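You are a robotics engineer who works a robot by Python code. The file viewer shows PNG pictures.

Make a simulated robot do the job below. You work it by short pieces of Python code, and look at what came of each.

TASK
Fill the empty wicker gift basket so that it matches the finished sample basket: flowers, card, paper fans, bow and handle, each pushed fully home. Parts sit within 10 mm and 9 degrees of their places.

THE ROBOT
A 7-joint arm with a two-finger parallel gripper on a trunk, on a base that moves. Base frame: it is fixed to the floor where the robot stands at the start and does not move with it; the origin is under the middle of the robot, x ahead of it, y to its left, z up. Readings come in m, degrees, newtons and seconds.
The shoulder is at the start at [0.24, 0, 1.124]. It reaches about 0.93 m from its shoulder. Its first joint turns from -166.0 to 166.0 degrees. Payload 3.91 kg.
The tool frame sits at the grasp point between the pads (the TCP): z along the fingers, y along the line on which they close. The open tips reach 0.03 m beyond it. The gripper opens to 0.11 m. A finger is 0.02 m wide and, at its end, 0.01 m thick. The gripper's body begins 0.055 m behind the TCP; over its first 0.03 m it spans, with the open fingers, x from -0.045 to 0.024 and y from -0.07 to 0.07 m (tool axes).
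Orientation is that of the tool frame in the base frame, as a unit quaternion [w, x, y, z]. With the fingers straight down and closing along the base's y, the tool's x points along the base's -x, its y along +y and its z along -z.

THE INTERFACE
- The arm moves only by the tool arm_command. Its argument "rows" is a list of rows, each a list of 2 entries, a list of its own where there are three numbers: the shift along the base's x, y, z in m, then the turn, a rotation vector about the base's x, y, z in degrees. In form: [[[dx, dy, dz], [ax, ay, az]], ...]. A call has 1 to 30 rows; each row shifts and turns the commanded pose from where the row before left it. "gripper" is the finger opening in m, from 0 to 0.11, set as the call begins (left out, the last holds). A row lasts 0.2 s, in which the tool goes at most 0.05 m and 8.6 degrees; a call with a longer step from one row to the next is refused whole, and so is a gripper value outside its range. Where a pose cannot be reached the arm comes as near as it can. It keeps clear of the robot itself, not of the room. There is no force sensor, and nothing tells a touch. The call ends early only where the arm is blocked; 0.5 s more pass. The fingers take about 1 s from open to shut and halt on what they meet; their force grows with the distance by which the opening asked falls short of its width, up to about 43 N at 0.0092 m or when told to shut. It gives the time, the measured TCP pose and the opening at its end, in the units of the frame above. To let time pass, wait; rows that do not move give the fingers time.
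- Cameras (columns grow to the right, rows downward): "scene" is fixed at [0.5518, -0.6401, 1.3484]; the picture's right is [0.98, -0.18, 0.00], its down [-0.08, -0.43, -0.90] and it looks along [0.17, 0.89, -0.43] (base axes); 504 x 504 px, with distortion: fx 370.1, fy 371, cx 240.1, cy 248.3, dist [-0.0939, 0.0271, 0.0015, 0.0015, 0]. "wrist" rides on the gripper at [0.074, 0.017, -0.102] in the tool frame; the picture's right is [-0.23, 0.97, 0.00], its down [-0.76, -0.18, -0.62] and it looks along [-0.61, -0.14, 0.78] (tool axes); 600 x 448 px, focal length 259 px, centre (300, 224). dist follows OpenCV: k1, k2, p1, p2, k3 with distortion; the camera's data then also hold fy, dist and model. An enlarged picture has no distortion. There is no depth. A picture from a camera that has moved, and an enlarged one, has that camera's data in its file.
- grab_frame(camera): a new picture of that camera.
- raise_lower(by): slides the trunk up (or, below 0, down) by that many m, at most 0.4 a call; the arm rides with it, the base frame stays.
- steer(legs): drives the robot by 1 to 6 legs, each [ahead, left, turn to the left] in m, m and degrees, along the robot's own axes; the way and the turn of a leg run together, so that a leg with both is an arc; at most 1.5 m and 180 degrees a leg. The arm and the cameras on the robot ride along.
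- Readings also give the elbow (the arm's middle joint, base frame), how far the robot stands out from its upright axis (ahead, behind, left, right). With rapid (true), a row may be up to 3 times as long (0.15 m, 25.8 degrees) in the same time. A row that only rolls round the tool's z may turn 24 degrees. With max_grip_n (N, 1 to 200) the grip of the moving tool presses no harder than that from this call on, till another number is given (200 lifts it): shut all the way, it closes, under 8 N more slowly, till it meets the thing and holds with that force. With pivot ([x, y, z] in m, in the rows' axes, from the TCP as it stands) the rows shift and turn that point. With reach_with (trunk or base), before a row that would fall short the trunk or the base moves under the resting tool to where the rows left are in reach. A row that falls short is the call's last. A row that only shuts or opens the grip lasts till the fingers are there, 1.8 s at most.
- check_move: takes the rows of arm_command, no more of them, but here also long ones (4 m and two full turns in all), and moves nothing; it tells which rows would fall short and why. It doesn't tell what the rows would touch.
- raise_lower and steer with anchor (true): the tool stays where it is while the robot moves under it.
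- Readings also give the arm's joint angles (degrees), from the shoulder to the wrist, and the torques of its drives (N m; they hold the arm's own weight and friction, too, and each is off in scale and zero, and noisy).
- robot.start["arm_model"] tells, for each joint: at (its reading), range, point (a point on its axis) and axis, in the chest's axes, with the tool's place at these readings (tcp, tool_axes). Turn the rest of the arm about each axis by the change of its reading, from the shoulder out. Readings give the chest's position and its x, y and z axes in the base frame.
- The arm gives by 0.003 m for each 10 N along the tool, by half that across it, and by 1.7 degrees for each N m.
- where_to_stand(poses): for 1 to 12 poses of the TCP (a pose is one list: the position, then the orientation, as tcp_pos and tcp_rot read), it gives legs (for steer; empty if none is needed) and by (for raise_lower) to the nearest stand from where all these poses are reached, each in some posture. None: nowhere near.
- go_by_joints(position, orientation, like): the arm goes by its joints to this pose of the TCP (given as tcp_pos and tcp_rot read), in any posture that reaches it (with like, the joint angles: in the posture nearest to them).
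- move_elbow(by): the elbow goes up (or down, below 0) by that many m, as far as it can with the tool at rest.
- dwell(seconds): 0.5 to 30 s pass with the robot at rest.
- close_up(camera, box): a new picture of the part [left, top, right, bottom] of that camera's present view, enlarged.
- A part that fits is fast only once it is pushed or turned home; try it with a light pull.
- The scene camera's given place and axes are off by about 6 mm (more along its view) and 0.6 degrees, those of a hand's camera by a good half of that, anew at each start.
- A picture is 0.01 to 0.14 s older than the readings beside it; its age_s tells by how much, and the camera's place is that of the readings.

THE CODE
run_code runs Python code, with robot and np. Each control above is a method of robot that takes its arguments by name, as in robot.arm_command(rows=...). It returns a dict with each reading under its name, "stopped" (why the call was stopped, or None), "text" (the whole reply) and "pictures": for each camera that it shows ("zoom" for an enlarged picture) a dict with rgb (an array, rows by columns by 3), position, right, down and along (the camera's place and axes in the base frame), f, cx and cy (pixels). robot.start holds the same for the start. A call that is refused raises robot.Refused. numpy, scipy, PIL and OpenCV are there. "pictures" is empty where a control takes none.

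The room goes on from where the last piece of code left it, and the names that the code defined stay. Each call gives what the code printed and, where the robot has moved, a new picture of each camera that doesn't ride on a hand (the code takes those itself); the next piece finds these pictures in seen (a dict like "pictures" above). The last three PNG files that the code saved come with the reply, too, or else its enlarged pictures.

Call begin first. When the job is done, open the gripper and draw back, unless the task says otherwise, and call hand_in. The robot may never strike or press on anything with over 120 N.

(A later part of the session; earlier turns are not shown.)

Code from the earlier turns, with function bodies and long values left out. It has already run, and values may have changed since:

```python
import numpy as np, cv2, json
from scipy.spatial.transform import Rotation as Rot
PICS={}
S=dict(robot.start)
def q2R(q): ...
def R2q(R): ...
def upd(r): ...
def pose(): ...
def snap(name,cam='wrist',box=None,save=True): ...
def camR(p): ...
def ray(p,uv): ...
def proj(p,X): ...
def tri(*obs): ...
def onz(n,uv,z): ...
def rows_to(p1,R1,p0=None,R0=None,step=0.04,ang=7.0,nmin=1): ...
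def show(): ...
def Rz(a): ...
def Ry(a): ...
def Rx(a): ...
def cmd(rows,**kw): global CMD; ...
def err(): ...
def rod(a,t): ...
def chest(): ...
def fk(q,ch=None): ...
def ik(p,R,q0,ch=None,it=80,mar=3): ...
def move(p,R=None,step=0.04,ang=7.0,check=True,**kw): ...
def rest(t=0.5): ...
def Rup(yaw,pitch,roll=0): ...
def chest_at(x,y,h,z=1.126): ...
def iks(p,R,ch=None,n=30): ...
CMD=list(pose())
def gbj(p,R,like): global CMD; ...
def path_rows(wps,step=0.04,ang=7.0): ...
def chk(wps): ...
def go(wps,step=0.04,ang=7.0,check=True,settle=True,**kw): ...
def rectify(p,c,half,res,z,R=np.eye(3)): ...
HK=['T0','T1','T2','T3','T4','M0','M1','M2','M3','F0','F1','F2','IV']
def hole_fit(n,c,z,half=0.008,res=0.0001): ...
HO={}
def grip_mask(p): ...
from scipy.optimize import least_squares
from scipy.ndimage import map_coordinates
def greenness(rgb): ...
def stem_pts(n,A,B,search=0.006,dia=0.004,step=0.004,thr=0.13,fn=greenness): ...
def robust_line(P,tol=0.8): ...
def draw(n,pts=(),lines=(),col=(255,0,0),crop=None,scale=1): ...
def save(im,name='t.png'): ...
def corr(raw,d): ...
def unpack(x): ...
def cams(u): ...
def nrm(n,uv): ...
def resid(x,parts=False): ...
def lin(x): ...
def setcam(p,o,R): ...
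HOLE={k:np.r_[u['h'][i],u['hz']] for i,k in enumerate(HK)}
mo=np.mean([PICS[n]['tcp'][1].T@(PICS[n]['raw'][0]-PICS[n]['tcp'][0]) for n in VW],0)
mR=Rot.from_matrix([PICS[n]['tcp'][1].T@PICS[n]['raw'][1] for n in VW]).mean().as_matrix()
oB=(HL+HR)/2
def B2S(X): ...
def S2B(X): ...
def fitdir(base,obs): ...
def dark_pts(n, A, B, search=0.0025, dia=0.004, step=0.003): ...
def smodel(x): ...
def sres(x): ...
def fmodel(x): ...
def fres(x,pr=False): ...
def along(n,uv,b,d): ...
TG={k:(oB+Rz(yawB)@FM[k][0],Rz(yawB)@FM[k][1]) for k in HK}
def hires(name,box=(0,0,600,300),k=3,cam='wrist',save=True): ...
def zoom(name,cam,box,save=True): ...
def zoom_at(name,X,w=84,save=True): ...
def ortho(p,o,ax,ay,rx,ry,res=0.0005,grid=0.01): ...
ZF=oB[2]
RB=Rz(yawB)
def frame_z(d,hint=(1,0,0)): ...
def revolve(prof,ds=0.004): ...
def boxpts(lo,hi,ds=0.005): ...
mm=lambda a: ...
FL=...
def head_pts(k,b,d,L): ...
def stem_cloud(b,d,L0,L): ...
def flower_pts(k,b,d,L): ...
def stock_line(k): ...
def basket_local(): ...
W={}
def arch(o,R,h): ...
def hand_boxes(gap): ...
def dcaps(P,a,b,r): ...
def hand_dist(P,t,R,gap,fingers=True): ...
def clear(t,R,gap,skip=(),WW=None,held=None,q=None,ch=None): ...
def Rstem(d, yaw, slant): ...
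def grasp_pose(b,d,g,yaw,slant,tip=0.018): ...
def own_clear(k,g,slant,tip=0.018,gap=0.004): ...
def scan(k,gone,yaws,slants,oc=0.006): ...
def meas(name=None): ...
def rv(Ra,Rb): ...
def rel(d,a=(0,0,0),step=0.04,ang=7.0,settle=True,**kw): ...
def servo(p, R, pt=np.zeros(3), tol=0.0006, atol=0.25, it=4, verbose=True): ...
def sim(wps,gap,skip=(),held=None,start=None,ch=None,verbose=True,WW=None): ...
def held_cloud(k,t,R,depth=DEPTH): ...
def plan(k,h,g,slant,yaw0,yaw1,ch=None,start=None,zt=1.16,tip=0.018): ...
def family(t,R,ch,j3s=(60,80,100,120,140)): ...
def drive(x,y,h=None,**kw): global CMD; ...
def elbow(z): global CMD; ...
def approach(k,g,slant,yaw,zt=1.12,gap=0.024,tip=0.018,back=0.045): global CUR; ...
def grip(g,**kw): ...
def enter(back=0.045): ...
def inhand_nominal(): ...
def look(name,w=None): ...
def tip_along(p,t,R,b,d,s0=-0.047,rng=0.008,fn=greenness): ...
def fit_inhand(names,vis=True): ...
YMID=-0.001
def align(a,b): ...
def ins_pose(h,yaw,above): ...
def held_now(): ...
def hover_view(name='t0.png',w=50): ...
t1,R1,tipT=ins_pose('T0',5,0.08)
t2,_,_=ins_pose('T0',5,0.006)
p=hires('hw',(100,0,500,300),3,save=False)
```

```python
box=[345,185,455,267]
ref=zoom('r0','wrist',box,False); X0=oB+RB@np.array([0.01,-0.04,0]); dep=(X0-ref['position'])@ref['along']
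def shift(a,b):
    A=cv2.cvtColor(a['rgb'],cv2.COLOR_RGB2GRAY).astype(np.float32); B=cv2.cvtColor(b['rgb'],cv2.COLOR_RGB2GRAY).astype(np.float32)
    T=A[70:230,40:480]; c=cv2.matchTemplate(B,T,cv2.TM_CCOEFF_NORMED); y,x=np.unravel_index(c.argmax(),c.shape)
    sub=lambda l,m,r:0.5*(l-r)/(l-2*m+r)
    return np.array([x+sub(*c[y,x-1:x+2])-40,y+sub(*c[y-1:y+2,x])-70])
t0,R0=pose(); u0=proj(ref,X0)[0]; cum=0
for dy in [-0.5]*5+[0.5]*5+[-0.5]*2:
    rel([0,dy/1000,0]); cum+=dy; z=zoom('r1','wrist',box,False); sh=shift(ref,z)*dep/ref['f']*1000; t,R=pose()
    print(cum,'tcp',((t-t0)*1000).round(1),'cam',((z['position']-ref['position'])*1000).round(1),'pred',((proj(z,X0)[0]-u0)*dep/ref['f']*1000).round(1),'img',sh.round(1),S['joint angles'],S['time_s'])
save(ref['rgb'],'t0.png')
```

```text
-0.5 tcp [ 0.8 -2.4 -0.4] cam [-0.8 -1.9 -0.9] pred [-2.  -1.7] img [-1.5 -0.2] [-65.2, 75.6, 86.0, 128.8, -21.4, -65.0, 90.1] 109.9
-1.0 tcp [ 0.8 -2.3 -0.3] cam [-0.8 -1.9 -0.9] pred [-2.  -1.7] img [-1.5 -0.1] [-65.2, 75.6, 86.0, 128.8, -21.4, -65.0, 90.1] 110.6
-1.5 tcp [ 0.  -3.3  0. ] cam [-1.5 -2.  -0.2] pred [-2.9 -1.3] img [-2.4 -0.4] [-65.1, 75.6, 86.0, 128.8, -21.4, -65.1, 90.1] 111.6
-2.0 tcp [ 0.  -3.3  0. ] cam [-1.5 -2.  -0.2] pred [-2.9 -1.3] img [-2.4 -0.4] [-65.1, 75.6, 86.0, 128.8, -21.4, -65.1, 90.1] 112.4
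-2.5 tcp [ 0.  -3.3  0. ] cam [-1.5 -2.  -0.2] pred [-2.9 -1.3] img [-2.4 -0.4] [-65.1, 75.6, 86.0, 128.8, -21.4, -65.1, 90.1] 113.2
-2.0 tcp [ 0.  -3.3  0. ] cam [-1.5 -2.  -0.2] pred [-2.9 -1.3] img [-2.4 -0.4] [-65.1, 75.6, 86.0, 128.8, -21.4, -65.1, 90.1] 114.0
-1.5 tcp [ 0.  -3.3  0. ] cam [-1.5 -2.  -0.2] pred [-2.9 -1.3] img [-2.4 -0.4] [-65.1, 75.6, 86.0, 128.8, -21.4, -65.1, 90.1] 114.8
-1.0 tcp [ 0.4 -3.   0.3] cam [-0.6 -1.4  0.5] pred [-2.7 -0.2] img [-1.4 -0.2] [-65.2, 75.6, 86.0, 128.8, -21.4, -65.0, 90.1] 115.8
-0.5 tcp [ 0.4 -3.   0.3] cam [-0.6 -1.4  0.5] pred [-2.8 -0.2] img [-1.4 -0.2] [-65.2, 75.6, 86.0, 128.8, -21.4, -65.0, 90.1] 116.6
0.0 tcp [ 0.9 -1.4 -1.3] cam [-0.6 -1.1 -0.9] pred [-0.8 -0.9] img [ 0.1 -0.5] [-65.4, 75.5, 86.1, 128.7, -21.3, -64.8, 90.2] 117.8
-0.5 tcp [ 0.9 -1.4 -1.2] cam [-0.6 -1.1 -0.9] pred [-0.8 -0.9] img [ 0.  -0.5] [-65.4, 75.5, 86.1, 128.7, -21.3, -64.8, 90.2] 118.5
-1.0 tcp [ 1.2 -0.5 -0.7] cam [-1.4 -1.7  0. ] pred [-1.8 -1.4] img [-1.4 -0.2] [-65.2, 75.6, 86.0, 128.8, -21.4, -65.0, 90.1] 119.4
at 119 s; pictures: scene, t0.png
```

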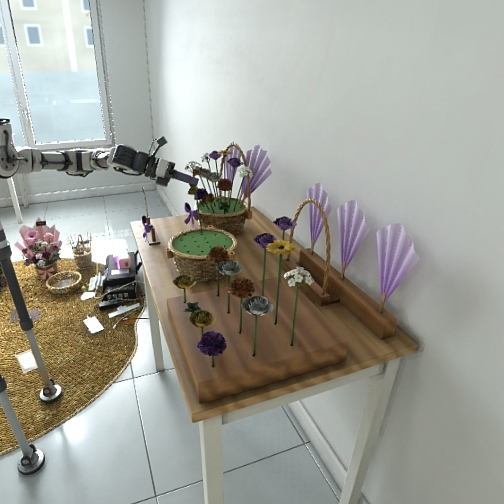

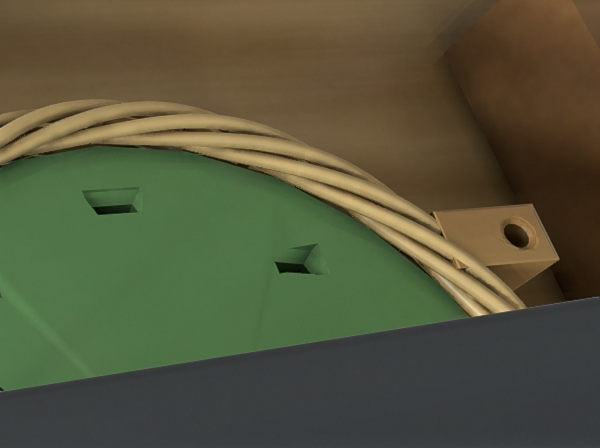

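```python
LOG=[]
def logpose(t,R,w):
    q=np.array(S['joint angles']); pf,Rf=fk(q)[:2]; Rh=chest()[1]
    key=(tuple(np.round(t,3)),w)
    if LOG and any(np.linalg.norm(l['t']-t)<0.00025 and l['src']==w and np.abs(l['q']-q).max()<0.15 for l in LOG[-4:]): return
    LOG.append(dict(q=q,t=np.array(t),R=R,src=w,e=np.r_[Rh.T@(t-pf),Rh.T@np.radians(rv(R,Rf))],ch=chest(),time=S['time_s']))
def meas(cam=True):
    t,R=pose(); logpose(t,R,'tcp')
    if cam:
        p=robot.grab_frame(camera='wrist')['pictures']['wrist']
        Rc=Rot.from_matrix(camR(p)).as_matrix()@mR.T; tc=np.array(p['position'])-Rc@mo; logpose(tc,Rc,'cam')
    q=np.array(S['joint angles']); pf,Rf=fk(q)[:2]; Rh=chest()[1]
    Q=np.array([l['q'] for l in LOG]); E=np.array([l['e'] for l in LOG]); T=np.array([l['time'] for l in LOG])
    idx=np.argsort(np.linalg.norm(Q-q,axis=1))[:150]; Q,E,T=Q[idx],E[idx],T[idx]
    def K(A,B,Ta,Tb):
        D=np.linalg.norm(A[:,None]-B[None],axis=2)
        return 1.0**2+1.2**2*np.exp(-D**2/2/45**2)+0.3**2*np.exp(-D**2/2/8**2)+0.25**2*(D<0.01)+0.25**2*np.exp(-np.abs(Ta[:,None]-Tb[None])/15)
    w=np.linalg.solve(K(Q,Q,T,T)+0.6**2*np.eye(len(Q)),K(Q,q[None],T,np.array([S['time_s']])))[:,0]
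    e=w@E
    return pf+Rh@e[:3],Rot.from_rotvec(Rh@e[3:]).as_matrix()@Rf
def state(tag=''):
    hb,hd=TG[CUR['h']]; t,R=meas(); tipT=CUR['b']+CUR['d']*CUR['stip']; e=t+R@tipT-hb; tr=pose()[0]
    c=CMD[0]+CMD[1]@tipT-hb
    print(tag,'cmd %.1f est %.1f raw %.1f lat'%(c@hd*1000,e@hd*1000,(tr+R@tipT-hb)@hd*1000),((e-hd*(e@hd))*1000).round(1),'ang',np.degrees(np.cross(R@CUR['d'],hd)).round(2),'gap',S['finger_gap'],'tq',S['joint torques'])
    return e@hd
hb,hd=TG['T0']
state('hover')
rel(-hd*0.002); state()
rel(-hd*0.003); state()
rel(-hd*0.003); state()
rel(-hd*0.004); state()
hover_view();
```

```text
hover cmd 5.0 est 5.2 raw 5.2 lat [-0.7  0.9 -0.4] ang [-0.19  0.06 -0.04] gap 0.003 tq [0.15, 13.85, -7.97, 0.59, 0.75, 0.38, -0.14]
 cmd 3.0 est 3.1 raw 2.8 lat [-1.1  0.1 -0.1] ang [-0.15  0.06 -0.04] gap 0.003 tq [0.23, 14.15, -7.92, 0.63, 0.73, 0.38, -0.11]
 cmd 0.0 est 0.2 raw 0.6 lat [-0.6 -0.4  0.1] ang [-0.13  0.08 -0.04] gap 0.003 tq [0.3, 14.11, -7.8, 0.79, 0.72, 0.38, -0.11]
 cmd -3.0 est -2.6 raw -1.8 lat [-0.6 -0.5  0.2] ang [-0.02  0.12 -0.05] gap 0.003 tq [-0.08, 14.35, -8.05, 0.69, 0.74, 0.29, -0.05]
 cmd -7.0 est -6.8 raw -7.6 lat [-0.9 -0.4  0.1] ang [-0.06  0.07 -0.04] gap 0.003 tq [0.37, 13.57, -7.66, 1.19, 0.67, 0.23, -0.06]
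tip along -6.8 lateral [-0.9 -0.4  0.1] ang [-0.06  0.07 -0.04]
at 123 s; pictures: scene, t0.png
```

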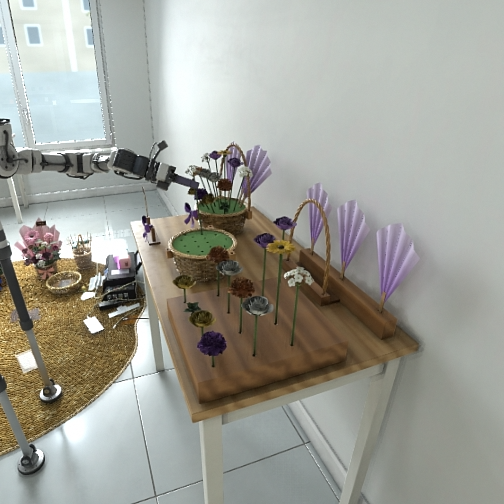

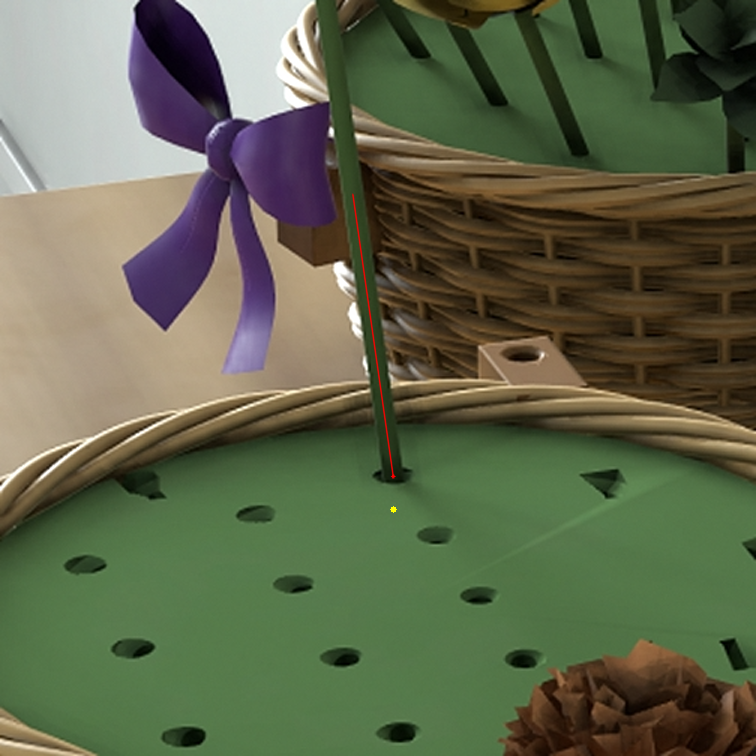

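```python
def force(tq0):
    q=np.array(S['joint angles']); pp,RR,pts,axs=fk(q); gp=pp+RR[:,2]*CUR.get('tip',0)
    J=np.r_[np.cross(axs,gp-pts).T,axs.T]; dt=np.array(S['joint torques'])-tq0
    sig=np.array([.5,.6,.4,.4,.1,.1,.1]); A=np.r_[J.T/sig[:,None],np.diag([0,0,0,5,5,5])[3:]]
    return np.linalg.lstsq(A,np.r_[dt/sig,0,0,0],rcond=None)[0]
tq0=np.array(S['joint torques']); zoom('k0','wrist',[240,80,360,220],False)
for s_ in [6,6,5,4,3,2]:
    rel(-hd*s_/1000,step=0.003); a=state(); F=force(tq0); print('    F push %.1f'%(-F[:3]@hd),F.round(2))
    if -F[:3]@hd>15: break
zoom('k1','wrist',[240,80,360,220],False); save(np.hstack([PICS['k0']['rgb'],PICS['k1']['rgb']]),'t1.png')
```

```text
cmd -13.0 est -11.7 raw -11.2 lat [-0.7 -0.1 -0. ] ang [-0.02  0.06 -0.03] gap 0.003 tq [0.38, 14.06, -7.93, 1.23, 0.51, 0.3, -0.06]
    F push -0.3 [-0.21 -0.03  0.35 -0.04  0.13 -0.07]
 cmd -19.0 est -18.0 raw -19.2 lat [-1.   0.3 -0.2] ang [-0.02  0.01 -0.01] gap 0.003 tq [0.38, 13.53, -7.43, 1.33, 0.53, 0.25, -0.03]
    F push 0.3 [-0.47 -0.1  -0.35  0.    0.02 -0.04]
 cmd -24.0 est -24.1 raw -23.4 lat [-0.9 -0.3  0.1] ang [-0.05 -0.02  0.01] gap 0.003 tq [0.19, 14.0, -7.76, 1.33, 0.63, 0.29, -0.07]
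    F push -0.4 [-0.44  0.12  0.33 -0.03  0.03 -0.05]
 cmd -28.0 est -27.6 raw -27.4 lat [-1.2 -0.7  0.2] ang [-0.08 -0.03  0.01] gap 0.003 tq [0.3, 13.97, -7.69, 1.24, 0.59, 0.3, -0.06]
    F push -0.1 [-0.08 -0.03  0.11 -0.02  0.05 -0.06]
 cmd -31.0 est -30.8 raw -30.8 lat [-1.3  0.  -0.1] ang [-0.04  0.03 -0.02] gap 0.003 tq [0.59, 13.09, -7.44, 1.69, 0.51, 0.22, -0.04]
    F push 0.2 [-1.52 -0.25 -0.18  0.01  0.01  0.01]
 cmd -33.0 est -32.7 raw -32.1 lat [-1.4 -0.6  0.1] ang [ 0.03  0.03 -0.01] gap 0.003 tq [0.35, 13.46, -7.58, 1.72, 0.53, 0.3, -0.05]
    F push -0.2 [-1.51 -0.1   0.16 -0.02  0.02 -0.05]
at 131 s; pictures: scene, t1.png
```

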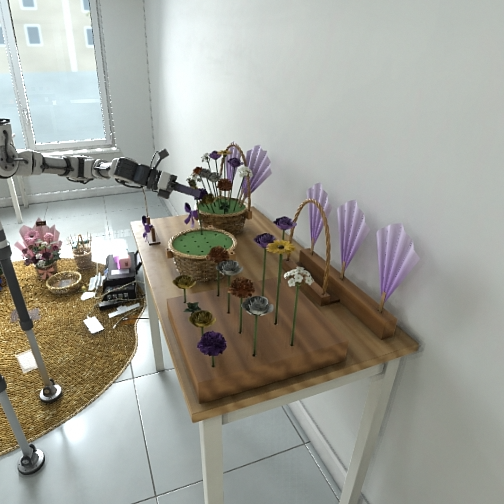

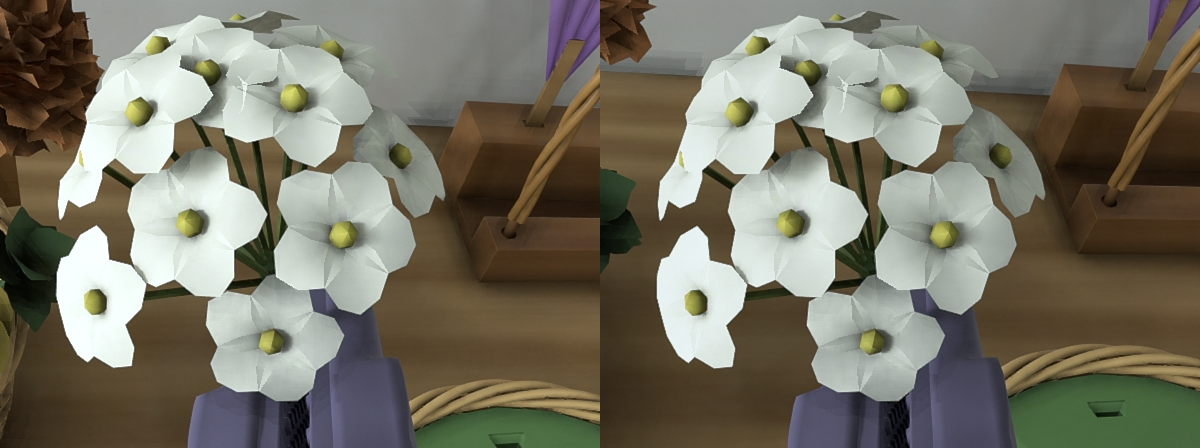

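```python
tq0=np.array(S['joint torques'])
for s_ in [1.5]*5:
    rel(-hd*s_/1000,step=0.003); a=state(); F=force(tq0); print('    F push %.1f'%(-F[:3]@hd),F.round(2))
    if -F[:3]@hd>14: break
zoom('k1','wrist',[240,80,360,220],False); save(np.hstack([PICS['k0']['rgb'],PICS['k1']['rgb']]),'t1.png')
```

```text
cmd -34.5 est -34.2 raw -34.5 lat [-1.6 -0.8  0.2] ang [ 0.1  -0.    0.01] gap 0.003 tq [0.38, 13.04, -6.73, 1.42, 0.4, 0.15, -0.01]
    F push 1.5 [ 0.32 -0.01 -1.56  0.05 -0.06  0.03]
 cmd -36.0 est -33.9 raw -34.5 lat [-1.3 -0.7  0.2] ang [ 0.15  0.17 -0.06] gap 0.003 tq [0.51, 12.35, -5.39, 1.13, -0.06, 0.07, 0.0]
    F push 4.0 [ 0.58 -0.41 -4.13  0.04 -0.07 -0.01]
 cmd -37.5 est -34.9 raw -34.5 lat [-0.7 -1.1  0.4] ang [ 0.04  0.19 -0.08] gap 0.003 tq [1.9, 11.56, -4.0, 1.06, -0.57, 0.32, -0.1]
    F push 7.4 [ 2.36 -2.74 -6.75 -0.01 -0.07  0.05]
 cmd -39.0 est -35.2 raw -34.5 lat [-1.1 -0.8  0.3] ang [ 0.01  0.34 -0.14] gap 0.003 tq [2.67, 10.69, -2.3, 1.04, -1.13, 0.27, -0.03]
    F push 10.6 [ 2.28 -3.9  -9.74  0.05 -0.08  0.07]
!! stopped None err [-0.0022  0.0026  0.005 ] 0.5820020057814258
time_s: 135.2
tcp_pos: [0.6094, 0.4854, 0.995]
tcp_rot: [0.146, 0.809, 0.148, 0.549]
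finger_gap: 0.003
joint angles: [-63.6, 71.7, 90.5, 127.7, -14.3, -64.9, 88.1]
joint torques: [2.16, 9.89, -1.24, 1.04, -1.36, 0.25, -0.04]
elbow: [0.2225, 0.797, 1.012]
joints allow a turn about the tool's z of: [140.0, -330.0]
trunk travel left (down, up): [-0.636, 0.046]
robot x, y, heading: [-0.195, 0.502, 0.6]
stands out: [0.839, 0.34, 0.363, 0.34]
chest position: [-0.0573, 0.5046, 1.1232]
chest axes: [[1.0, 0.0098, 0.0011], [-0.0098, 1.0, -0.0003], [-0.0011, 0.0003, 1.0]]
Traceback (most recent call last):
  File "code44", line 4, in <module>
    rel(-hd*s_/1000,step=0.003); a=state(); F=force(tq0); print('    F push %.1f'%(-F[:3]@hd),F.round(2))
    ~~~^^^^^^^^^^^^^^^^^^^^^^^^
  File "code32", line 10, in rel
    cmd([[[float(v)/n for v in d],[float(v)/n for v in a]]]*n,**kw)
    ~~~^^^^^^^^^^^^^^^^^^^^^^^^^^^^^^^^^^^^^^^^^^^^^^^^^^^^^^^^^^^^
  File "code4", line 17, in cmd
    raise RuntimeError('move problem')
RuntimeError: move problem
at 135 s; pictures: scene
```

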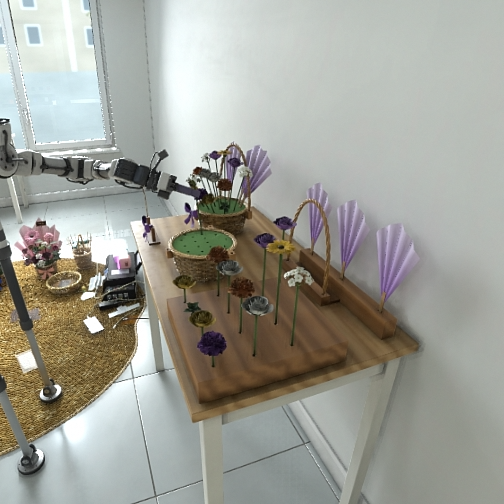

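```python
CMD=[CMD[0]-np.array([-0.0022,0.0026,0.005]),R1.copy()]
def cmd(rows,lag=0.006,**kw):
    global CMD
    out=None
    for i in range(0,len(rows),30):
        rr=rows[i:i+30]
        r=upd(robot.arm_command(rows=rr,**kw)); out=r
        p,R=CMD
        for d,a in rr:
            p=p+np.array(d); R=Rot.from_rotvec(a,degrees=True).as_matrix()@R
        CMD=[p,R]
        pm,Rm=pose()
        e=np.linalg.norm(pm-p); ea=np.degrees(Rot.from_matrix(Rm@R.T).magnitude())
        if r['stopped'] or e>lag+0.002 or ea>4:
            print('!! stopped',r['stopped'],'err',pm-p,ea); print(r['text'])
            if r['stopped'] or e>0.02: CMD=[pm,Rm]
            raise RuntimeError('move problem')
    return out
rest(); state(); F=force(tq0); print('    F push %.1f'%(-F[:3]@hd),F.round(2))
for s_ in [5,1.5,1.5,1.5]:
    rel(hd*s_/1000,step=0.003,lag=0.012); a=state(); F=force(tq0); print('    F push %.1f'%(-F[:3]@hd),F.round(2))
zoom('k1','wrist',[240,80,360,220],False); save(np.hstack([PICS['k0']['rgb'],PICS['k1']['rgb']]),'t1.png')
```

```text
cmd -40.5 est -35.0 raw -34.5 lat [-1.  -0.8  0.3] ang [-0.03  0.42 -0.18] gap 0.003 tq [2.93, 10.29, -1.17, 1.13, -1.59, 0.38, -0.09]
    F push 12.7 [  2.17  -4.71 -11.65  -0.02  -0.08   0.01]
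 cmd -35.5 est -34.7 raw -34.5 lat [-0.8 -0.4  0.1] ang [-0.06  0.28 -0.12] gap 0.003 tq [0.98, 12.39, -5.39, 1.42, -0.22, 0.27, -0.05]
    F push 4.3 [ 0.61 -1.25 -4.08 -0.01 -0.01 -0.02]
 cmd -34.0 est -34.5 raw -33.7 lat [-0.3 -0.8  0.3] ang [-0.21  0.11 -0.06] gap 0.003 tq [0.76, 13.03, -7.03, 1.82, 0.33, 0.41, -0.15]
    F push 1.2 [ 0.28 -0.83 -0.94 -0.07 -0.02  0.03]
 cmd -32.5 est -32.8 raw -32.8 lat [-0.2 -0.7  0.3] ang [-0.04 -0.04  0.01] gap 0.003 tq [0.2, 13.8, -7.99, 1.53, 0.67, 0.31, -0.07]
    F push -0.6 [ 0.6   0.24  0.61 -0.02  0.02  0.  ]
 cmd -31.0 est -31.8 raw -32.4 lat [-0.6 -0.2  0.1] ang [-0.11 -0.05  0.01] gap 0.003 tq [0.17, 13.82, -7.87, 1.52, 0.63, 0.29, -0.11]
    F push -0.5 [ 0.49  0.27  0.43 -0.04  0.01  0.01]
at 140 s; pictures: scene, t1.png
```

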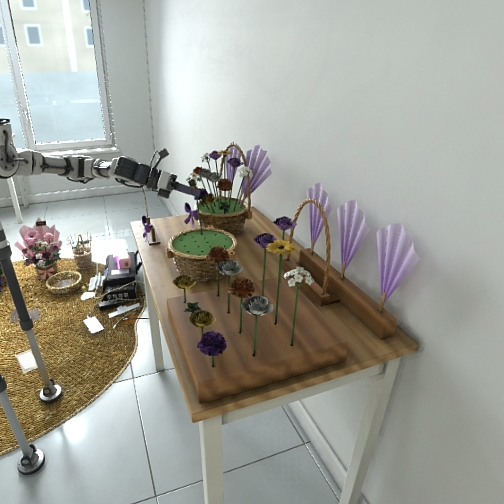

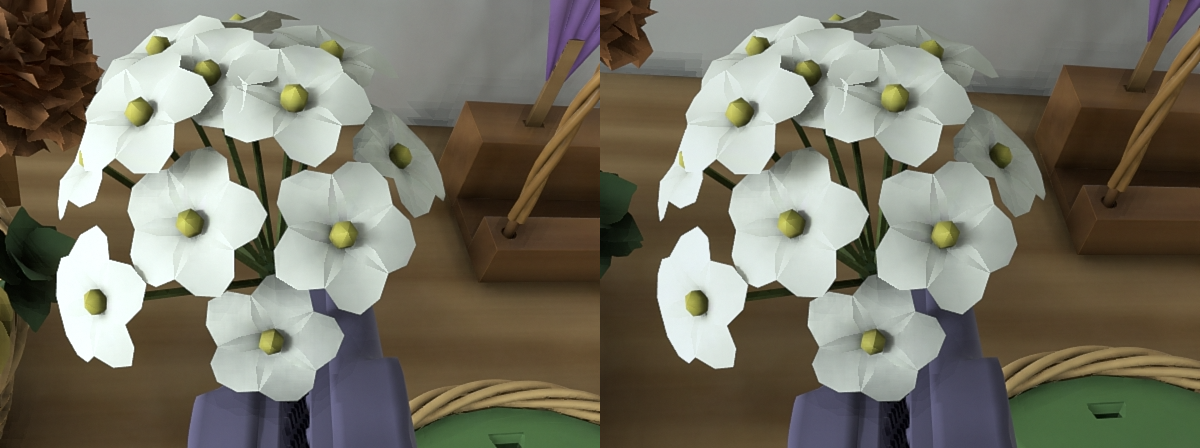

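```python
for s_ in [-6,-4,-2,-2,6,5,2,2]:
    rel(hd*s_/1000,step=0.003,lag=0.014); a=state(); F=force(tq0); print('    F push %.1f'%(-F[:3]@hd),F.round(2))
zoom('k1','wrist',[240,80,360,220],False); save(np.hstack([PICS['k0']['rgb'],PICS['k1']['rgb']]),'t1.png')
```

```text
cmd -37.0 est -35.0 raw -33.6 lat [-1.6 -0.9  0.3] ang [ 0.08 -0.    0.01] gap 0.003 tq [1.4, 12.44, -4.82, 0.96, -0.25, 0.24, -0.02]
    F push 5.7 [ 2.25 -1.79 -5.23  0.05 -0.05  0.02]
 cmd -41.0 est -34.6 raw -34.7 lat [-1.   0.1 -0.1] ang [ 0.12  0.42 -0.17] gap 0.003 tq [2.87, 9.84, -1.04, 0.72, -1.49, 0.22, -0.04]
    F push 13.1 [  2.9   -4.44 -12.16   0.04  -0.13   0.06]
 cmd -43.0 est -34.3 raw -34.7 lat [-0.7 -0.2  0. ] ang [ 0.08  0.53 -0.22] gap 0.003 tq [3.42, 9.23, 0.04, 0.62, -1.95, 0.25, -0.05]
    F push 15.4 [  3.26  -5.37 -14.25   0.03  -0.1    0.06]
 cmd -45.0 est -34.6 raw -33.7 lat [-1.4 -1.6  0.6] ang [ 0.03  0.75 -0.32] gap 0.003 tq [4.53, 7.96, 1.99, 0.52, -2.56, 0.31, -0.09]
    F push 19.4 [  3.97  -7.21 -17.75   0.02  -0.16   0.12]
 cmd -39.0 est -34.8 raw -34.6 lat [-1.  -0.4  0.1] ang [ 0.05  0.35 -0.15] gap 0.003 tq [1.44, 11.29, -4.09, 1.06, -0.61, 0.21, -0.02]
    F push 7.1 [ 1.5  -2.04 -6.72  0.02 -0.05 -0.01]
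 cmd -34.0 est -31.8 raw -32.4 lat [-1.3 -0.8  0.2] ang [ 0.08 -0.03  0.02] gap 0.003 tq [-0.06, 13.4, -7.84, 1.57, 0.71, 0.25, -0.07]
    F push -0.6 [ 0.16  0.55  0.41 -0.02 -0.05  0.  ]
 cmd -32.0 est -31.1 raw -31.3 lat [-1.8 -0.2 -0.1] ang [ 0.09 -0.1   0.05] gap 0.003 tq [0.08, 13.9, -7.67, 1.39, 0.68, 0.22, -0.03]
    F push -0.3 [ 0.63  0.46  0.13  0.03 -0.02  0.  ]
 cmd -30.0 est -30.0 raw -30.5 lat [-1.7 -0.3 -0. ] ang [ 0.11 -0.23  0.11] gap 0.003 tq [-0.24, 14.03, -7.88, 0.82, 0.81, 0.14, 0.01]
    F push -0.3 [ 1.91  0.97  0.12  0.05 -0.02 -0.01]
at 149 s; pictures: scene, t1.png
```

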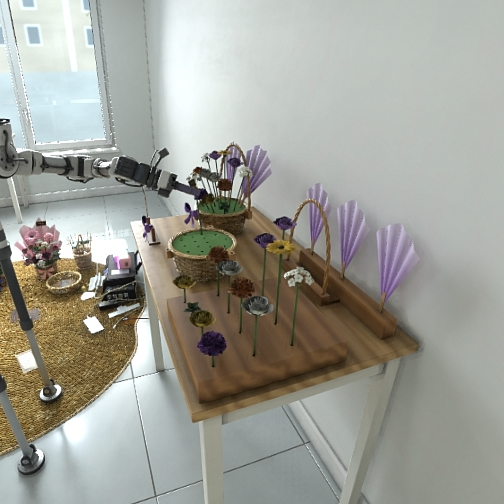

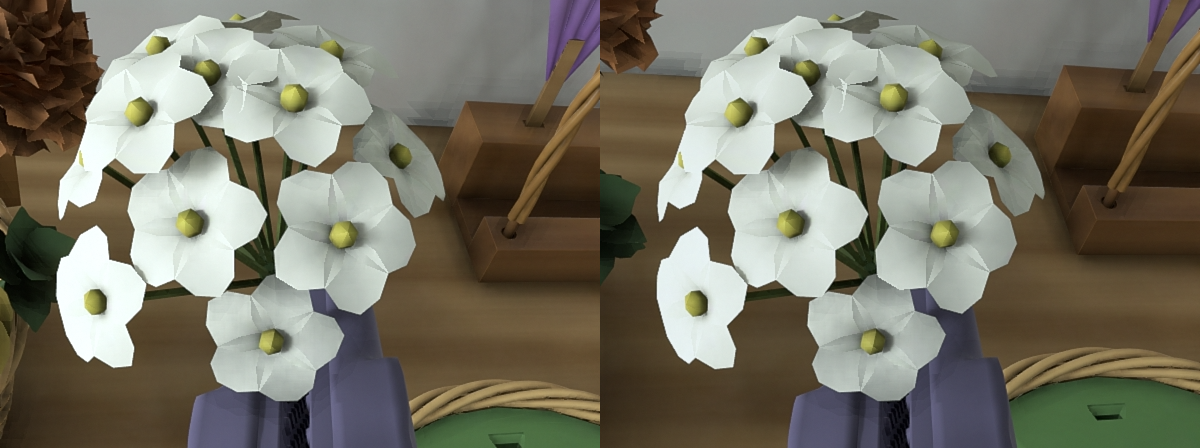

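```python
for s_ in [-7.5,2]:
    rel(hd*s_/1000,step=0.003,lag=0.014); a=state(); F=force(tq0); print('    F push %.1f'%(-F[:3]@hd),F.round(2))
DONE={}
def release(gap=0.018,back=0.06):
    grip(gap); R=CMD[1]; rel(-R[:,2]*back,step=0.015)
    h,k=CUR['h'],CUR['k']; W.pop(k,None); W[h]=flower_pts(k,*TG[h],FL[k][1]+0.015); DONE[h]=k; show()
def verify(name='t0.png'):
    p=zoom_at('v',oB+RB@np.array([-0.05,0,0.09]),120,False)
    save(draw(p,[proj(p,TG[h][0]+TG[h][1]*(FL[k][1]+0.015))[0] for h,k in DONE.items()],scale=2),name)
release(); verify()
```

```text
cmd -37.5 est -34.3 raw -33.4 lat [-0.9 -0.9  0.3] ang [-0.03  0.01 -0.  ] gap 0.003 tq [1.57, 11.97, -4.88, 1.07, -0.23, 0.36, -0.13]
    F push 5.8 [ 2.58 -2.24 -5.16 -0.03 -0.08  0.06]
 cmd -35.5 est -34.5 raw -34.9 lat [-0.9 -1.2  0.4] ang [-0.2   0.07 -0.05] gap 0.003 tq [1.05, 12.45, -6.15, 1.44, 0.16, 0.41, -0.16]
    F push 3.2 [ 1.58 -1.43 -2.7  -0.07 -0.08  0.05]
t 154.3 tcp [0.5557, 0.4893, 1.0153] [0.148, 0.812, 0.15, 0.545] gap 0.0176 q [-68.9, 72.9, 89.9, 138.0, -16.9, -70.2, 87.4] elbow [0.1963, 0.8176, 1.0167] base [-0.195, 0.502, 0.6] trunk [-0.636, 0.046] stopped None
at 154 s; pictures: scene, t0.png
```

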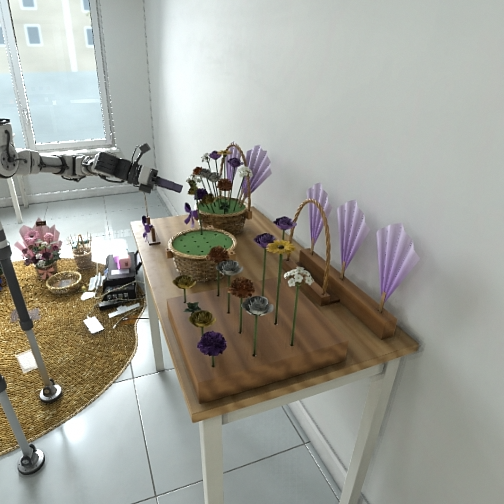

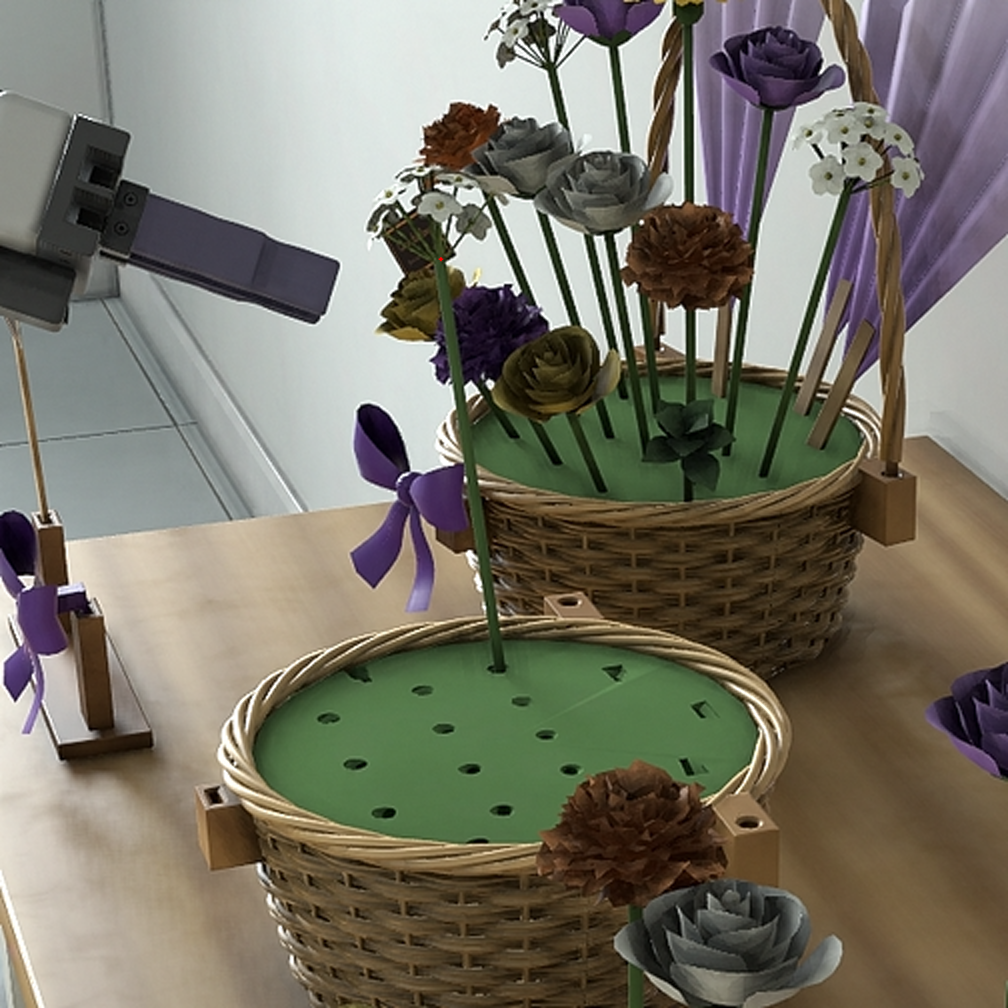

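```python
def grasp_pose(b,d,g,yaw,slant,tip=0.018):
    R=Rstem(d,yaw,slant); return b+d*g-R[:,2]*tip-R[:,1]*YMID,R
YMID=-0.0007
def servo(p,R,pt=np.zeros(3),tol=0.0008,atol=0.35,it=4,verbose=True,axis=None):
    for i in range(it+1):
        t,Rm=meas(); e=(p+R@pt)-(t+Rm@pt); a=rv(R,Rm); ee=e if axis is None else e-axis*(e@axis)*0.7
        if (np.linalg.norm(ee)<tol and np.linalg.norm(a)<atol) or i==it:
            if verbose: print('  servo',i,(e*1000).round(1),a.round(2))
            return t,Rm
        if np.linalg.norm(a)<atol*0.8: a=np.zeros(3)
        gain=0.9 if i==0 else 0.6
        rel(gain*(e-np.cross(np.radians(a),Rm@pt)),gain*a)
def shifted(st,ch0,ch1):
    p,R,q=st; return p+ch1[0]-ch0[0],R,q
def chb(xy):
    bx,by,bh=S['robot x, y, heading']; c=chest(); return c[0]+[xy[0]-bx,xy[1]-by,0],c[1]
def plan(k,h,g,slant,yaw0,yaw1,base0=None,base1=None,zt=1.17,tip=0.018,gap=0.024,back=0.045):
    b,d=stock_line(k); t,R=grasp_pose(b,d,g,yaw0,slant,tip); pre=t-R[:,2]*back
    print('own %.1f'%(own_clear(k,g,slant,tip)*1000)); ch=chest()
    st=sim([([CMD[0][0],CMD[0][1],max(zt,CMD[0][2])],CMD[1])],0.02)
    if base0: c=chb(base0); st=shifted(st,ch,c); ch=c
    st=sim([([pre[0],pre[1],zt],R),(pre,R),(t,R)],gap,skip=[k],start=st,ch=ch)
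    hb,hd=TG[h]; t1,R1=grasp_pose(hb,hd,g+0.015,yaw1,slant,tip); hc=held_cloud(k,t,R,0.049)
    st=sim([(t+[0,0,0.07],R)],0.004,skip=[k,'block'],held=hc,start=st,ch=ch)
    st=sim([([t[0],t[1],1.27],R)],0.004,skip=[k],held=hc,start=st,ch=ch)
    if base1: c=chb(base1); st=shifted(st,ch,c); ch=c
    print('  -- place')
    up=t1+hd*0.12
    st=sim([([up[0],up[1],1.27],R1),(up,R1),(t1+hd*0.045,R1)],0.004,skip=[k],held=hc,start=st,ch=ch)
    st=sim([(t1,R1)],0.004,skip=[k],start=st,ch=ch)
    st=sim([(t1-R1[:,2]*0.06,R1)],0.02,skip=[k],start=st,ch=ch)
    return st
plan('Pb','T1',0.128,25,-20,5,base0=(-0.17,0.48));
```

```text
own 10.9
  wp 0 ok clear 10 T0 margin 9 J4 [-64.  87.  66. 134. -43. -77.  91.] elbow z 1.12
  wp 0 ok clear 50 None margin 14 J4 [-16. 100.  81.  82. -48. -58. 122.] elbow z 1.19
  wp 1 ok clear 36 Ba margin 25 J2 [-17.  85.  91.  85. -27. -52. 110.] elbow z 1.09
  wp 2 ok clear 28 Pa margin 39 J2 [-12.  84.  92.  74. -28. -46. 113.] elbow z 1.08
  wp 0 ok clear 18 table/held margin 34 J2 [-12.  90.  89.  75. -36. -49. 117.] elbow z 1.12
  wp 0 ok clear 33 block/held margin 16 J2 [ -6. 108.  78.  60. -60. -57. 138.] elbow z 1.24
  -- place
  wp 0 ok clear 50 None margin 16 J2 [-58. 104.  61. 119. -57. -78. 102.] elbow z 1.23
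  wp 1 ok clear 37 T0/held margin 18 J4 [-60.  94.  76. 129. -39. -75.  93.] elbow z 1.16
  wp 2 ok clear 11 basket/held margin 17 J4 [-58.  89.  86. 130. -27. -75.  88.] elbow z 1.12
  wp 0 ok clear 23 T0 margin 17 J4 [-57.  85.  92. 130. -20. -75.  86.] elbow z 1.09
  wp 0 ok clear 19 T0 margin 7 J4 [-60.  87.  89. 140. -23. -81.  84.] elbow z 1.10
at 154 s; pictures: none, as the robot has not moved
```

```python
def up(z=1.17,dx=0.0):
    p=CMD[0]+[dx,0,0]; go([(p,None),([p[0],p[1],max(z,p[2])],None)],settle=False)
def pick(k,g,slant,yaw,base=None,zt=1.17,gap=0.024,tip=0.018,back=0.045):
    if base: drive(*base)
    approach(k,g,slant,yaw,zt,gap,tip,back)
    p=zoom('g0','wrist',[200,80,400,280],False); b,d=stock_line(k)
    P=robust_line(stem_pts(p,b+d*0.004,b+d*(FL[k][1]-0.01),search=0.005,step=0.002),0.8)
    if P is not None:
        N=np.cross(b-p['position'],d)@camR(p); e=nrm('g0',P[:,:2])@N/np.hypot(N[0],N[1])*np.linalg.norm(b+d*g*0.7-p['position']); print('stem off (mm)',round(e.mean()*1000,1),len(P))
        if abs(e.mean())>0.003: raise RuntimeError('stem not where expected')
    im0=draw(p,lines=[proj(p,[b,b+d*FL[k][1]])])
    enter(); grip(0.0); CUR['grasp']=meas(); print('gap',S['finger_gap'],((CUR['grasp'][0]-CUR['t'])*1000).round(1),rv(CUR['grasp'][1],CUR['R']).round(2))
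    if not 0.002<S['finger_gap']<0.0045: raise RuntimeError('odd gap')
    tq0=np.array(S['joint torques'])
    rel([0,0,0.02],step=0.005); F=force(tq0); print('lift F',F.round(1))
    if F[2]>8: raise RuntimeError('stuck')
    rel([0,0,0.045],step=0.008)
    p=zoom('g1','wrist',[200,80,400,280],False); save(np.hstack([im0,p['rgb']]),'t1.png')
    W.pop(k,None)
def measure_inhand(yaws=(-35,20),pos=None):
    up(1.27); bx,by,_=S['robot x, y, heading']; names=[]
    for i,y in enumerate(yaws):
        P=np.array(pos if pos is not None else [bx+0.87,min(by-0.3,0.2),1.30])
        go([(P,Rup(y,CUR['slant']))]); look('m%d'%i); names.append('m%d'%i)
    fit_inhand(names); show()
up(1.17,-0.015)
pick('Pb',0.128,25,-20,(-0.17,0.48))
measure_inhand()
```

```text
t 157.8 tcp [0.5684, 0.4676, 1.17] [0.148, 0.812, 0.151, 0.545] gap 0.0176 q [-64.2, 86.8, 65.3, 136.7, -43.6, -78.8, 90.1] elbow [0.2533, 0.7974, 1.1149] base [-0.1695, 0.4808, 0.6] trunk [-0.638, 0.044] stopped None
clear (0.05, None)
  servo 2 [ 0.8 -0.8 -0.2] [ 0.01 -0.1   0.08]
t 165.4 tcp [0.7632, 0.1782, 0.992] [0.092, 0.834, -0.148, 0.524] gap 0.0238 q [-17.5, 84.6, 90.6, 85.7, -27.1, -52.2, 110.7] elbow [0.4203, 0.562, 1.0901] base [-0.1695, 0.4808, 0.6] trunk [-0.638, 0.044] stopped None
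stem off (mm) 1.2 67
  servo 0 [ 0.4 -0.2  0. ] [ 0.06 -0.11  0.14]
gap 0.0027 [ 0.2  1.3 -0.1] [-0.13  0.1  -0.04]
lift F [ 0.2 -0.   0.4  0.   0.  -0. ]
m0 49 off -0.16 tip -54.3
m1 50 off -0.16 tip -49.2
shift [-0.84 -1.36] tilt [-0.19 -0.63] grip pt [-0.9 -0.7 15.7] dir [ 0.9012 -0.0005 -0.4333] tip [-162.9   -0.6   93.6]
t 178.0 tcp [0.6996, 0.1801, 1.3009] [-0.091, 0.831, 0.146, 0.529] gap 0.0027 q [3.7, 111.8, 78.5, 66.0, -39.1, -101.1, 105.5] elbow [0.3988, 0.4297, 1.2672] base [-0.1696, 0.4808, 0.6] trunk [-0.638, 0.044] stopped None
at 178 s; pictures: scene, t1.png, t0.png
```

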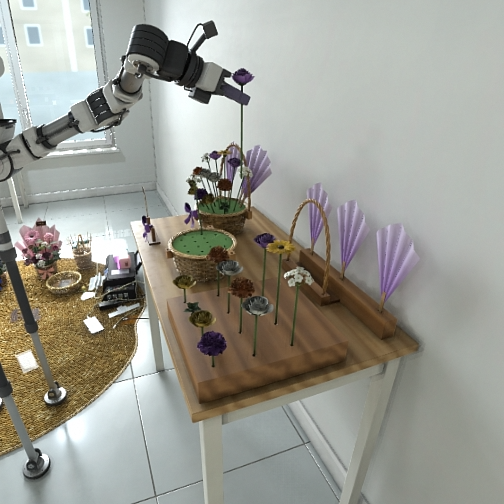

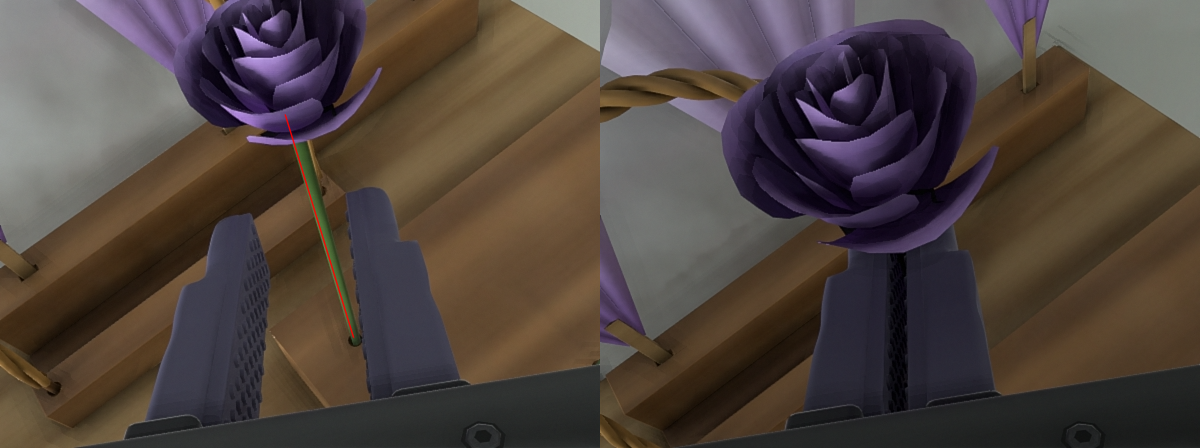

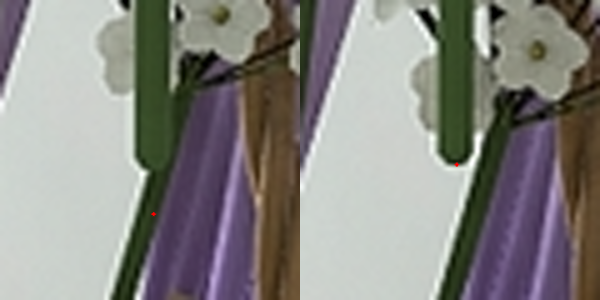

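```python
def hover(h,yaw,base=None,above=0.005,zhi=1.27,lift=0.12):
    if base: drive(*base)
    CUR['h']=h; CUR['yaw']=yaw; hb,hd=TG[h]
    t2,R1,tipT=ins_pose(h,yaw,above); u_=t2+hd*(lift-0.04)
    go([([u_[0],u_[1],max(zhi,u_[2])],R1),(u_,R1)],settle=False); go([(t2+hd*0.02,R1)],step=0.02)
    print('clear',clear(*pose(),0.004,held=held_now(),q=np.array(S['joint angles'])))
    servo(t2+hd*0.02,R1,tipT,it=2,axis=hd,tol=0.001)
    rel(-hd*0.01); meas(); rel(-hd*0.005); meas()
    servo(t2,R1,tipT,axis=hd); show()
    p=hover_view()
    # sideways offset of the real stem against the hole's axis in the scene picture
    P=robust_line(dark_pts(p,hb+hd*(above+0.004),hb+hd*(above+0.06),search=0.003,step=0.002),1.0)
    if P is not None:
        N=np.cross(hb-p['position'],hd)@camR(p); e=nrm('hv',P[:,:2])@N/np.hypot(N[0],N[1])*np.linalg.norm(hb-p['position'])*1000
        c=np.polyfit(P[:,3]*56,e,1); print('scene: stem off axis %.1f mm along'%c[1],(camR(p)@N/np.linalg.norm(N)).round(2),'slope %.2f deg'%np.degrees(c[0]),len(P))
def insert(depth=0.0345,fmax=8):
    hb,hd=TG[CUR['h']]; tq0=np.array(S['joint torques']); a=state('start'); n=0
    while True:
        s_=0.003 if a>-0.008 else min(0.007,max(0.002,a+depth-0.001))
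        rel(-hd*s_,step=0.003,lag=0.012); t,R=meas(); tipT=CUR['b']+CUR['d']*CUR['stip']; e=t+R@tipT-hb; a=e@hd
        F=force(tq0); f=-F[:3]@hd; print('  at %.1f push %.1f'%(a*1000,f),F[:3].round(1),'lat',((e-hd*a)*1000).round(1)); n+=1
        if a<-depth+0.003 and f>fmax: break
        if a>-depth+0.003 and (f>5 or np.linalg.norm(F[:3])>8): raise RuntimeError('blocked early')
        if a<-depth-0.003 or n>22: raise RuntimeError('no bottom')
    rel(hd*0.003,lag=0.012); state('seated'); print(force(tq0).round(1))
CUR['stip']=-0.0493
hover('T1',5)
```

```text
clear (np.float64(0.026603073145848304), 'basket/held')
  servo 1 [-0.2  0.8 -0.4] [-0.15  0.15 -0.06]
  servo 3 [-0.3 -0.5  0. ] [-0.19  0.16 -0.03]
t 188.7 tcp [0.6226, 0.4398, 1.0563] [0.063, 0.832, 0.092, 0.543] gap 0.0027 q [-55.7, 73.4, 79.7, 130.0, -22.3, -81.0, 101.8] elbow [0.2903, 0.7523, 1.0254] base [-0.1695, 0.4808, 0.6] trunk [-0.638, 0.044] stopped None
tip along 5.1 lateral [ 0.3  0.5 -0.1] ang [-0.18  0.16 -0.04]
scene: stem off axis 1.1 mm along [ 1.   -0.07  0.05] slope -0.05 deg 28
at 189 s; pictures: scene, t0.png
```

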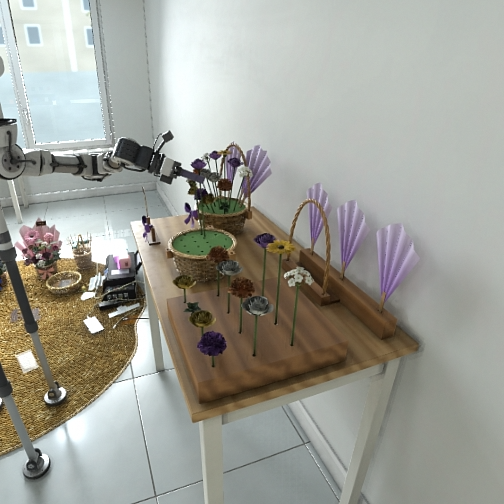

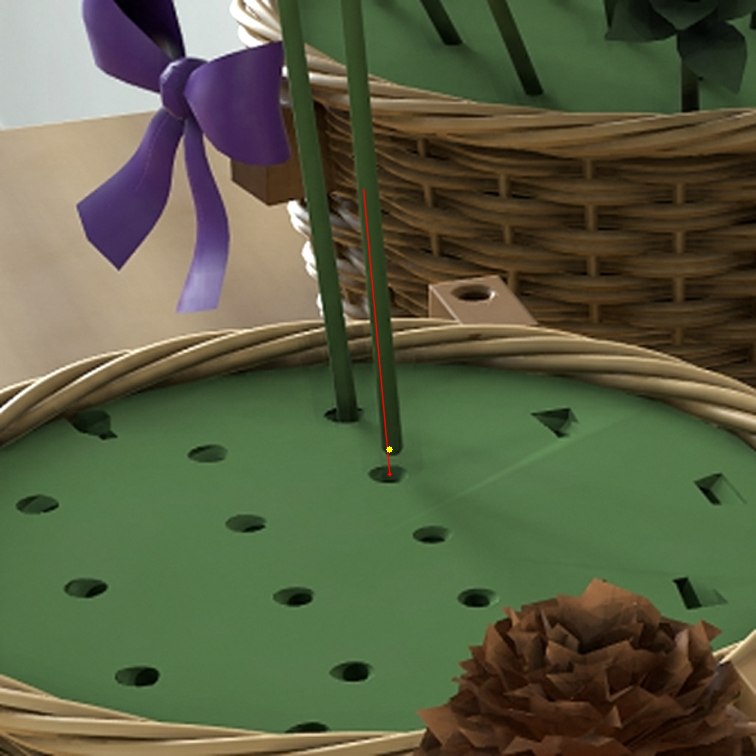

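```python
def basket_check():
    p=zoom_at('bc',oB+RB@np.array([-0.057,0,0]),84,False); out=[]
    for k in HK:
        if k in DONE or (('S0',k) not in HO): continue
        r,_=hole_fit('bc',HOLE[k],ZF)
        if r is not None and 0.008<r[1]<0.0106: out.append((r[0]-onz('S0',HO[('S0',k)],ZF)[:2])*1000)
    print('basket shift',np.round(out,1).tolist(),np.median(out,0).round(2) if out else None)
basket_check()
rel([-0.0012,-0.0003,0]); state(); insert()
```

```text
basket shift [[-0.4, -0.1], [-0.2, -0.2], [-0.6, -0.1], [-0.3, -0.6], [-0.1, -0.7], [-0.0, -0.7], [-0.4, -0.3], [0.0, -0.4], [0.1, -0.7]] [-0.16 -0.41]
 cmd 4.5 est 5.1 raw 4.8 lat [-0.7  0.3 -0.1] ang [-0.18  0.2  -0.05] gap 0.0027 tq [0.48, 14.08, -7.4, 0.38, 0.8, 0.36, -0.13]
start cmd 4.5 est 5.1 raw 4.8 lat [-0.7  0.3 -0.1] ang [-0.18  0.2  -0.05] gap 0.0027 tq [0.48, 14.08, -7.4, 0.38, 0.8, 0.36, -0.13]
  at 1.9 push -0.5 [-0.4  0.3  0.4] lat [-1.4 -0.4  0. ]
  at -0.7 push -0.4 [-0.5  0.2  0.3] lat [-1.6 -1.2  0.2]
  at -3.7 push -0.3 [-1.5  0.2  0.2] lat [-1.6 -1.   0.2]
  at -6.7 push -0.4 [-0.9  0.3  0.3] lat [-1.1 -1.4  0.3]
  at -9.6 push -0.2 [-1.3 -0.2  0.2] lat [-1.4 -2.1  0.4]
  at -15.7 push -0.8 [-1.6  0.3  0.7] lat [-0.7 -0.8  0.1]
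  at -23.2 push -0.7 [-1.8 -0.   0.7] lat [-1.7 -2.3  0.4]
  at -30.8 push -1.0 [-2.7  0.2  0.9] lat [-1.4 -1.9  0.3]
  at -33.7 push -0.7 [-2.1  0.1  0.6] lat [-1.8 -2.3  0.4]
  at -34.4 push 1.8 [-2.5 -0.2 -1.9] lat [-1.  -1.2  0.2]
  at -34.3 push 5.8 [-1.4 -1.4 -5.7] lat [-0.9 -2.   0.4]
  at -33.7 push 9.0 [-1.3 -1.8 -8.9] lat [-0.2 -1.5  0.3]
seated cmd -37.2 est -34.8 raw -34.3 lat [-0.1 -0.8  0.2] ang [ 0.28  0.3  -0.05] gap 0.0027 tq [0.54, 12.33, -5.47, 0.79, 0.05, 0.2, -0.13]
[-2.1 -0.4 -3.4 -0.  -0.1 -0. ]
at 204 s; pictures: scene, 541_zoom.png
```

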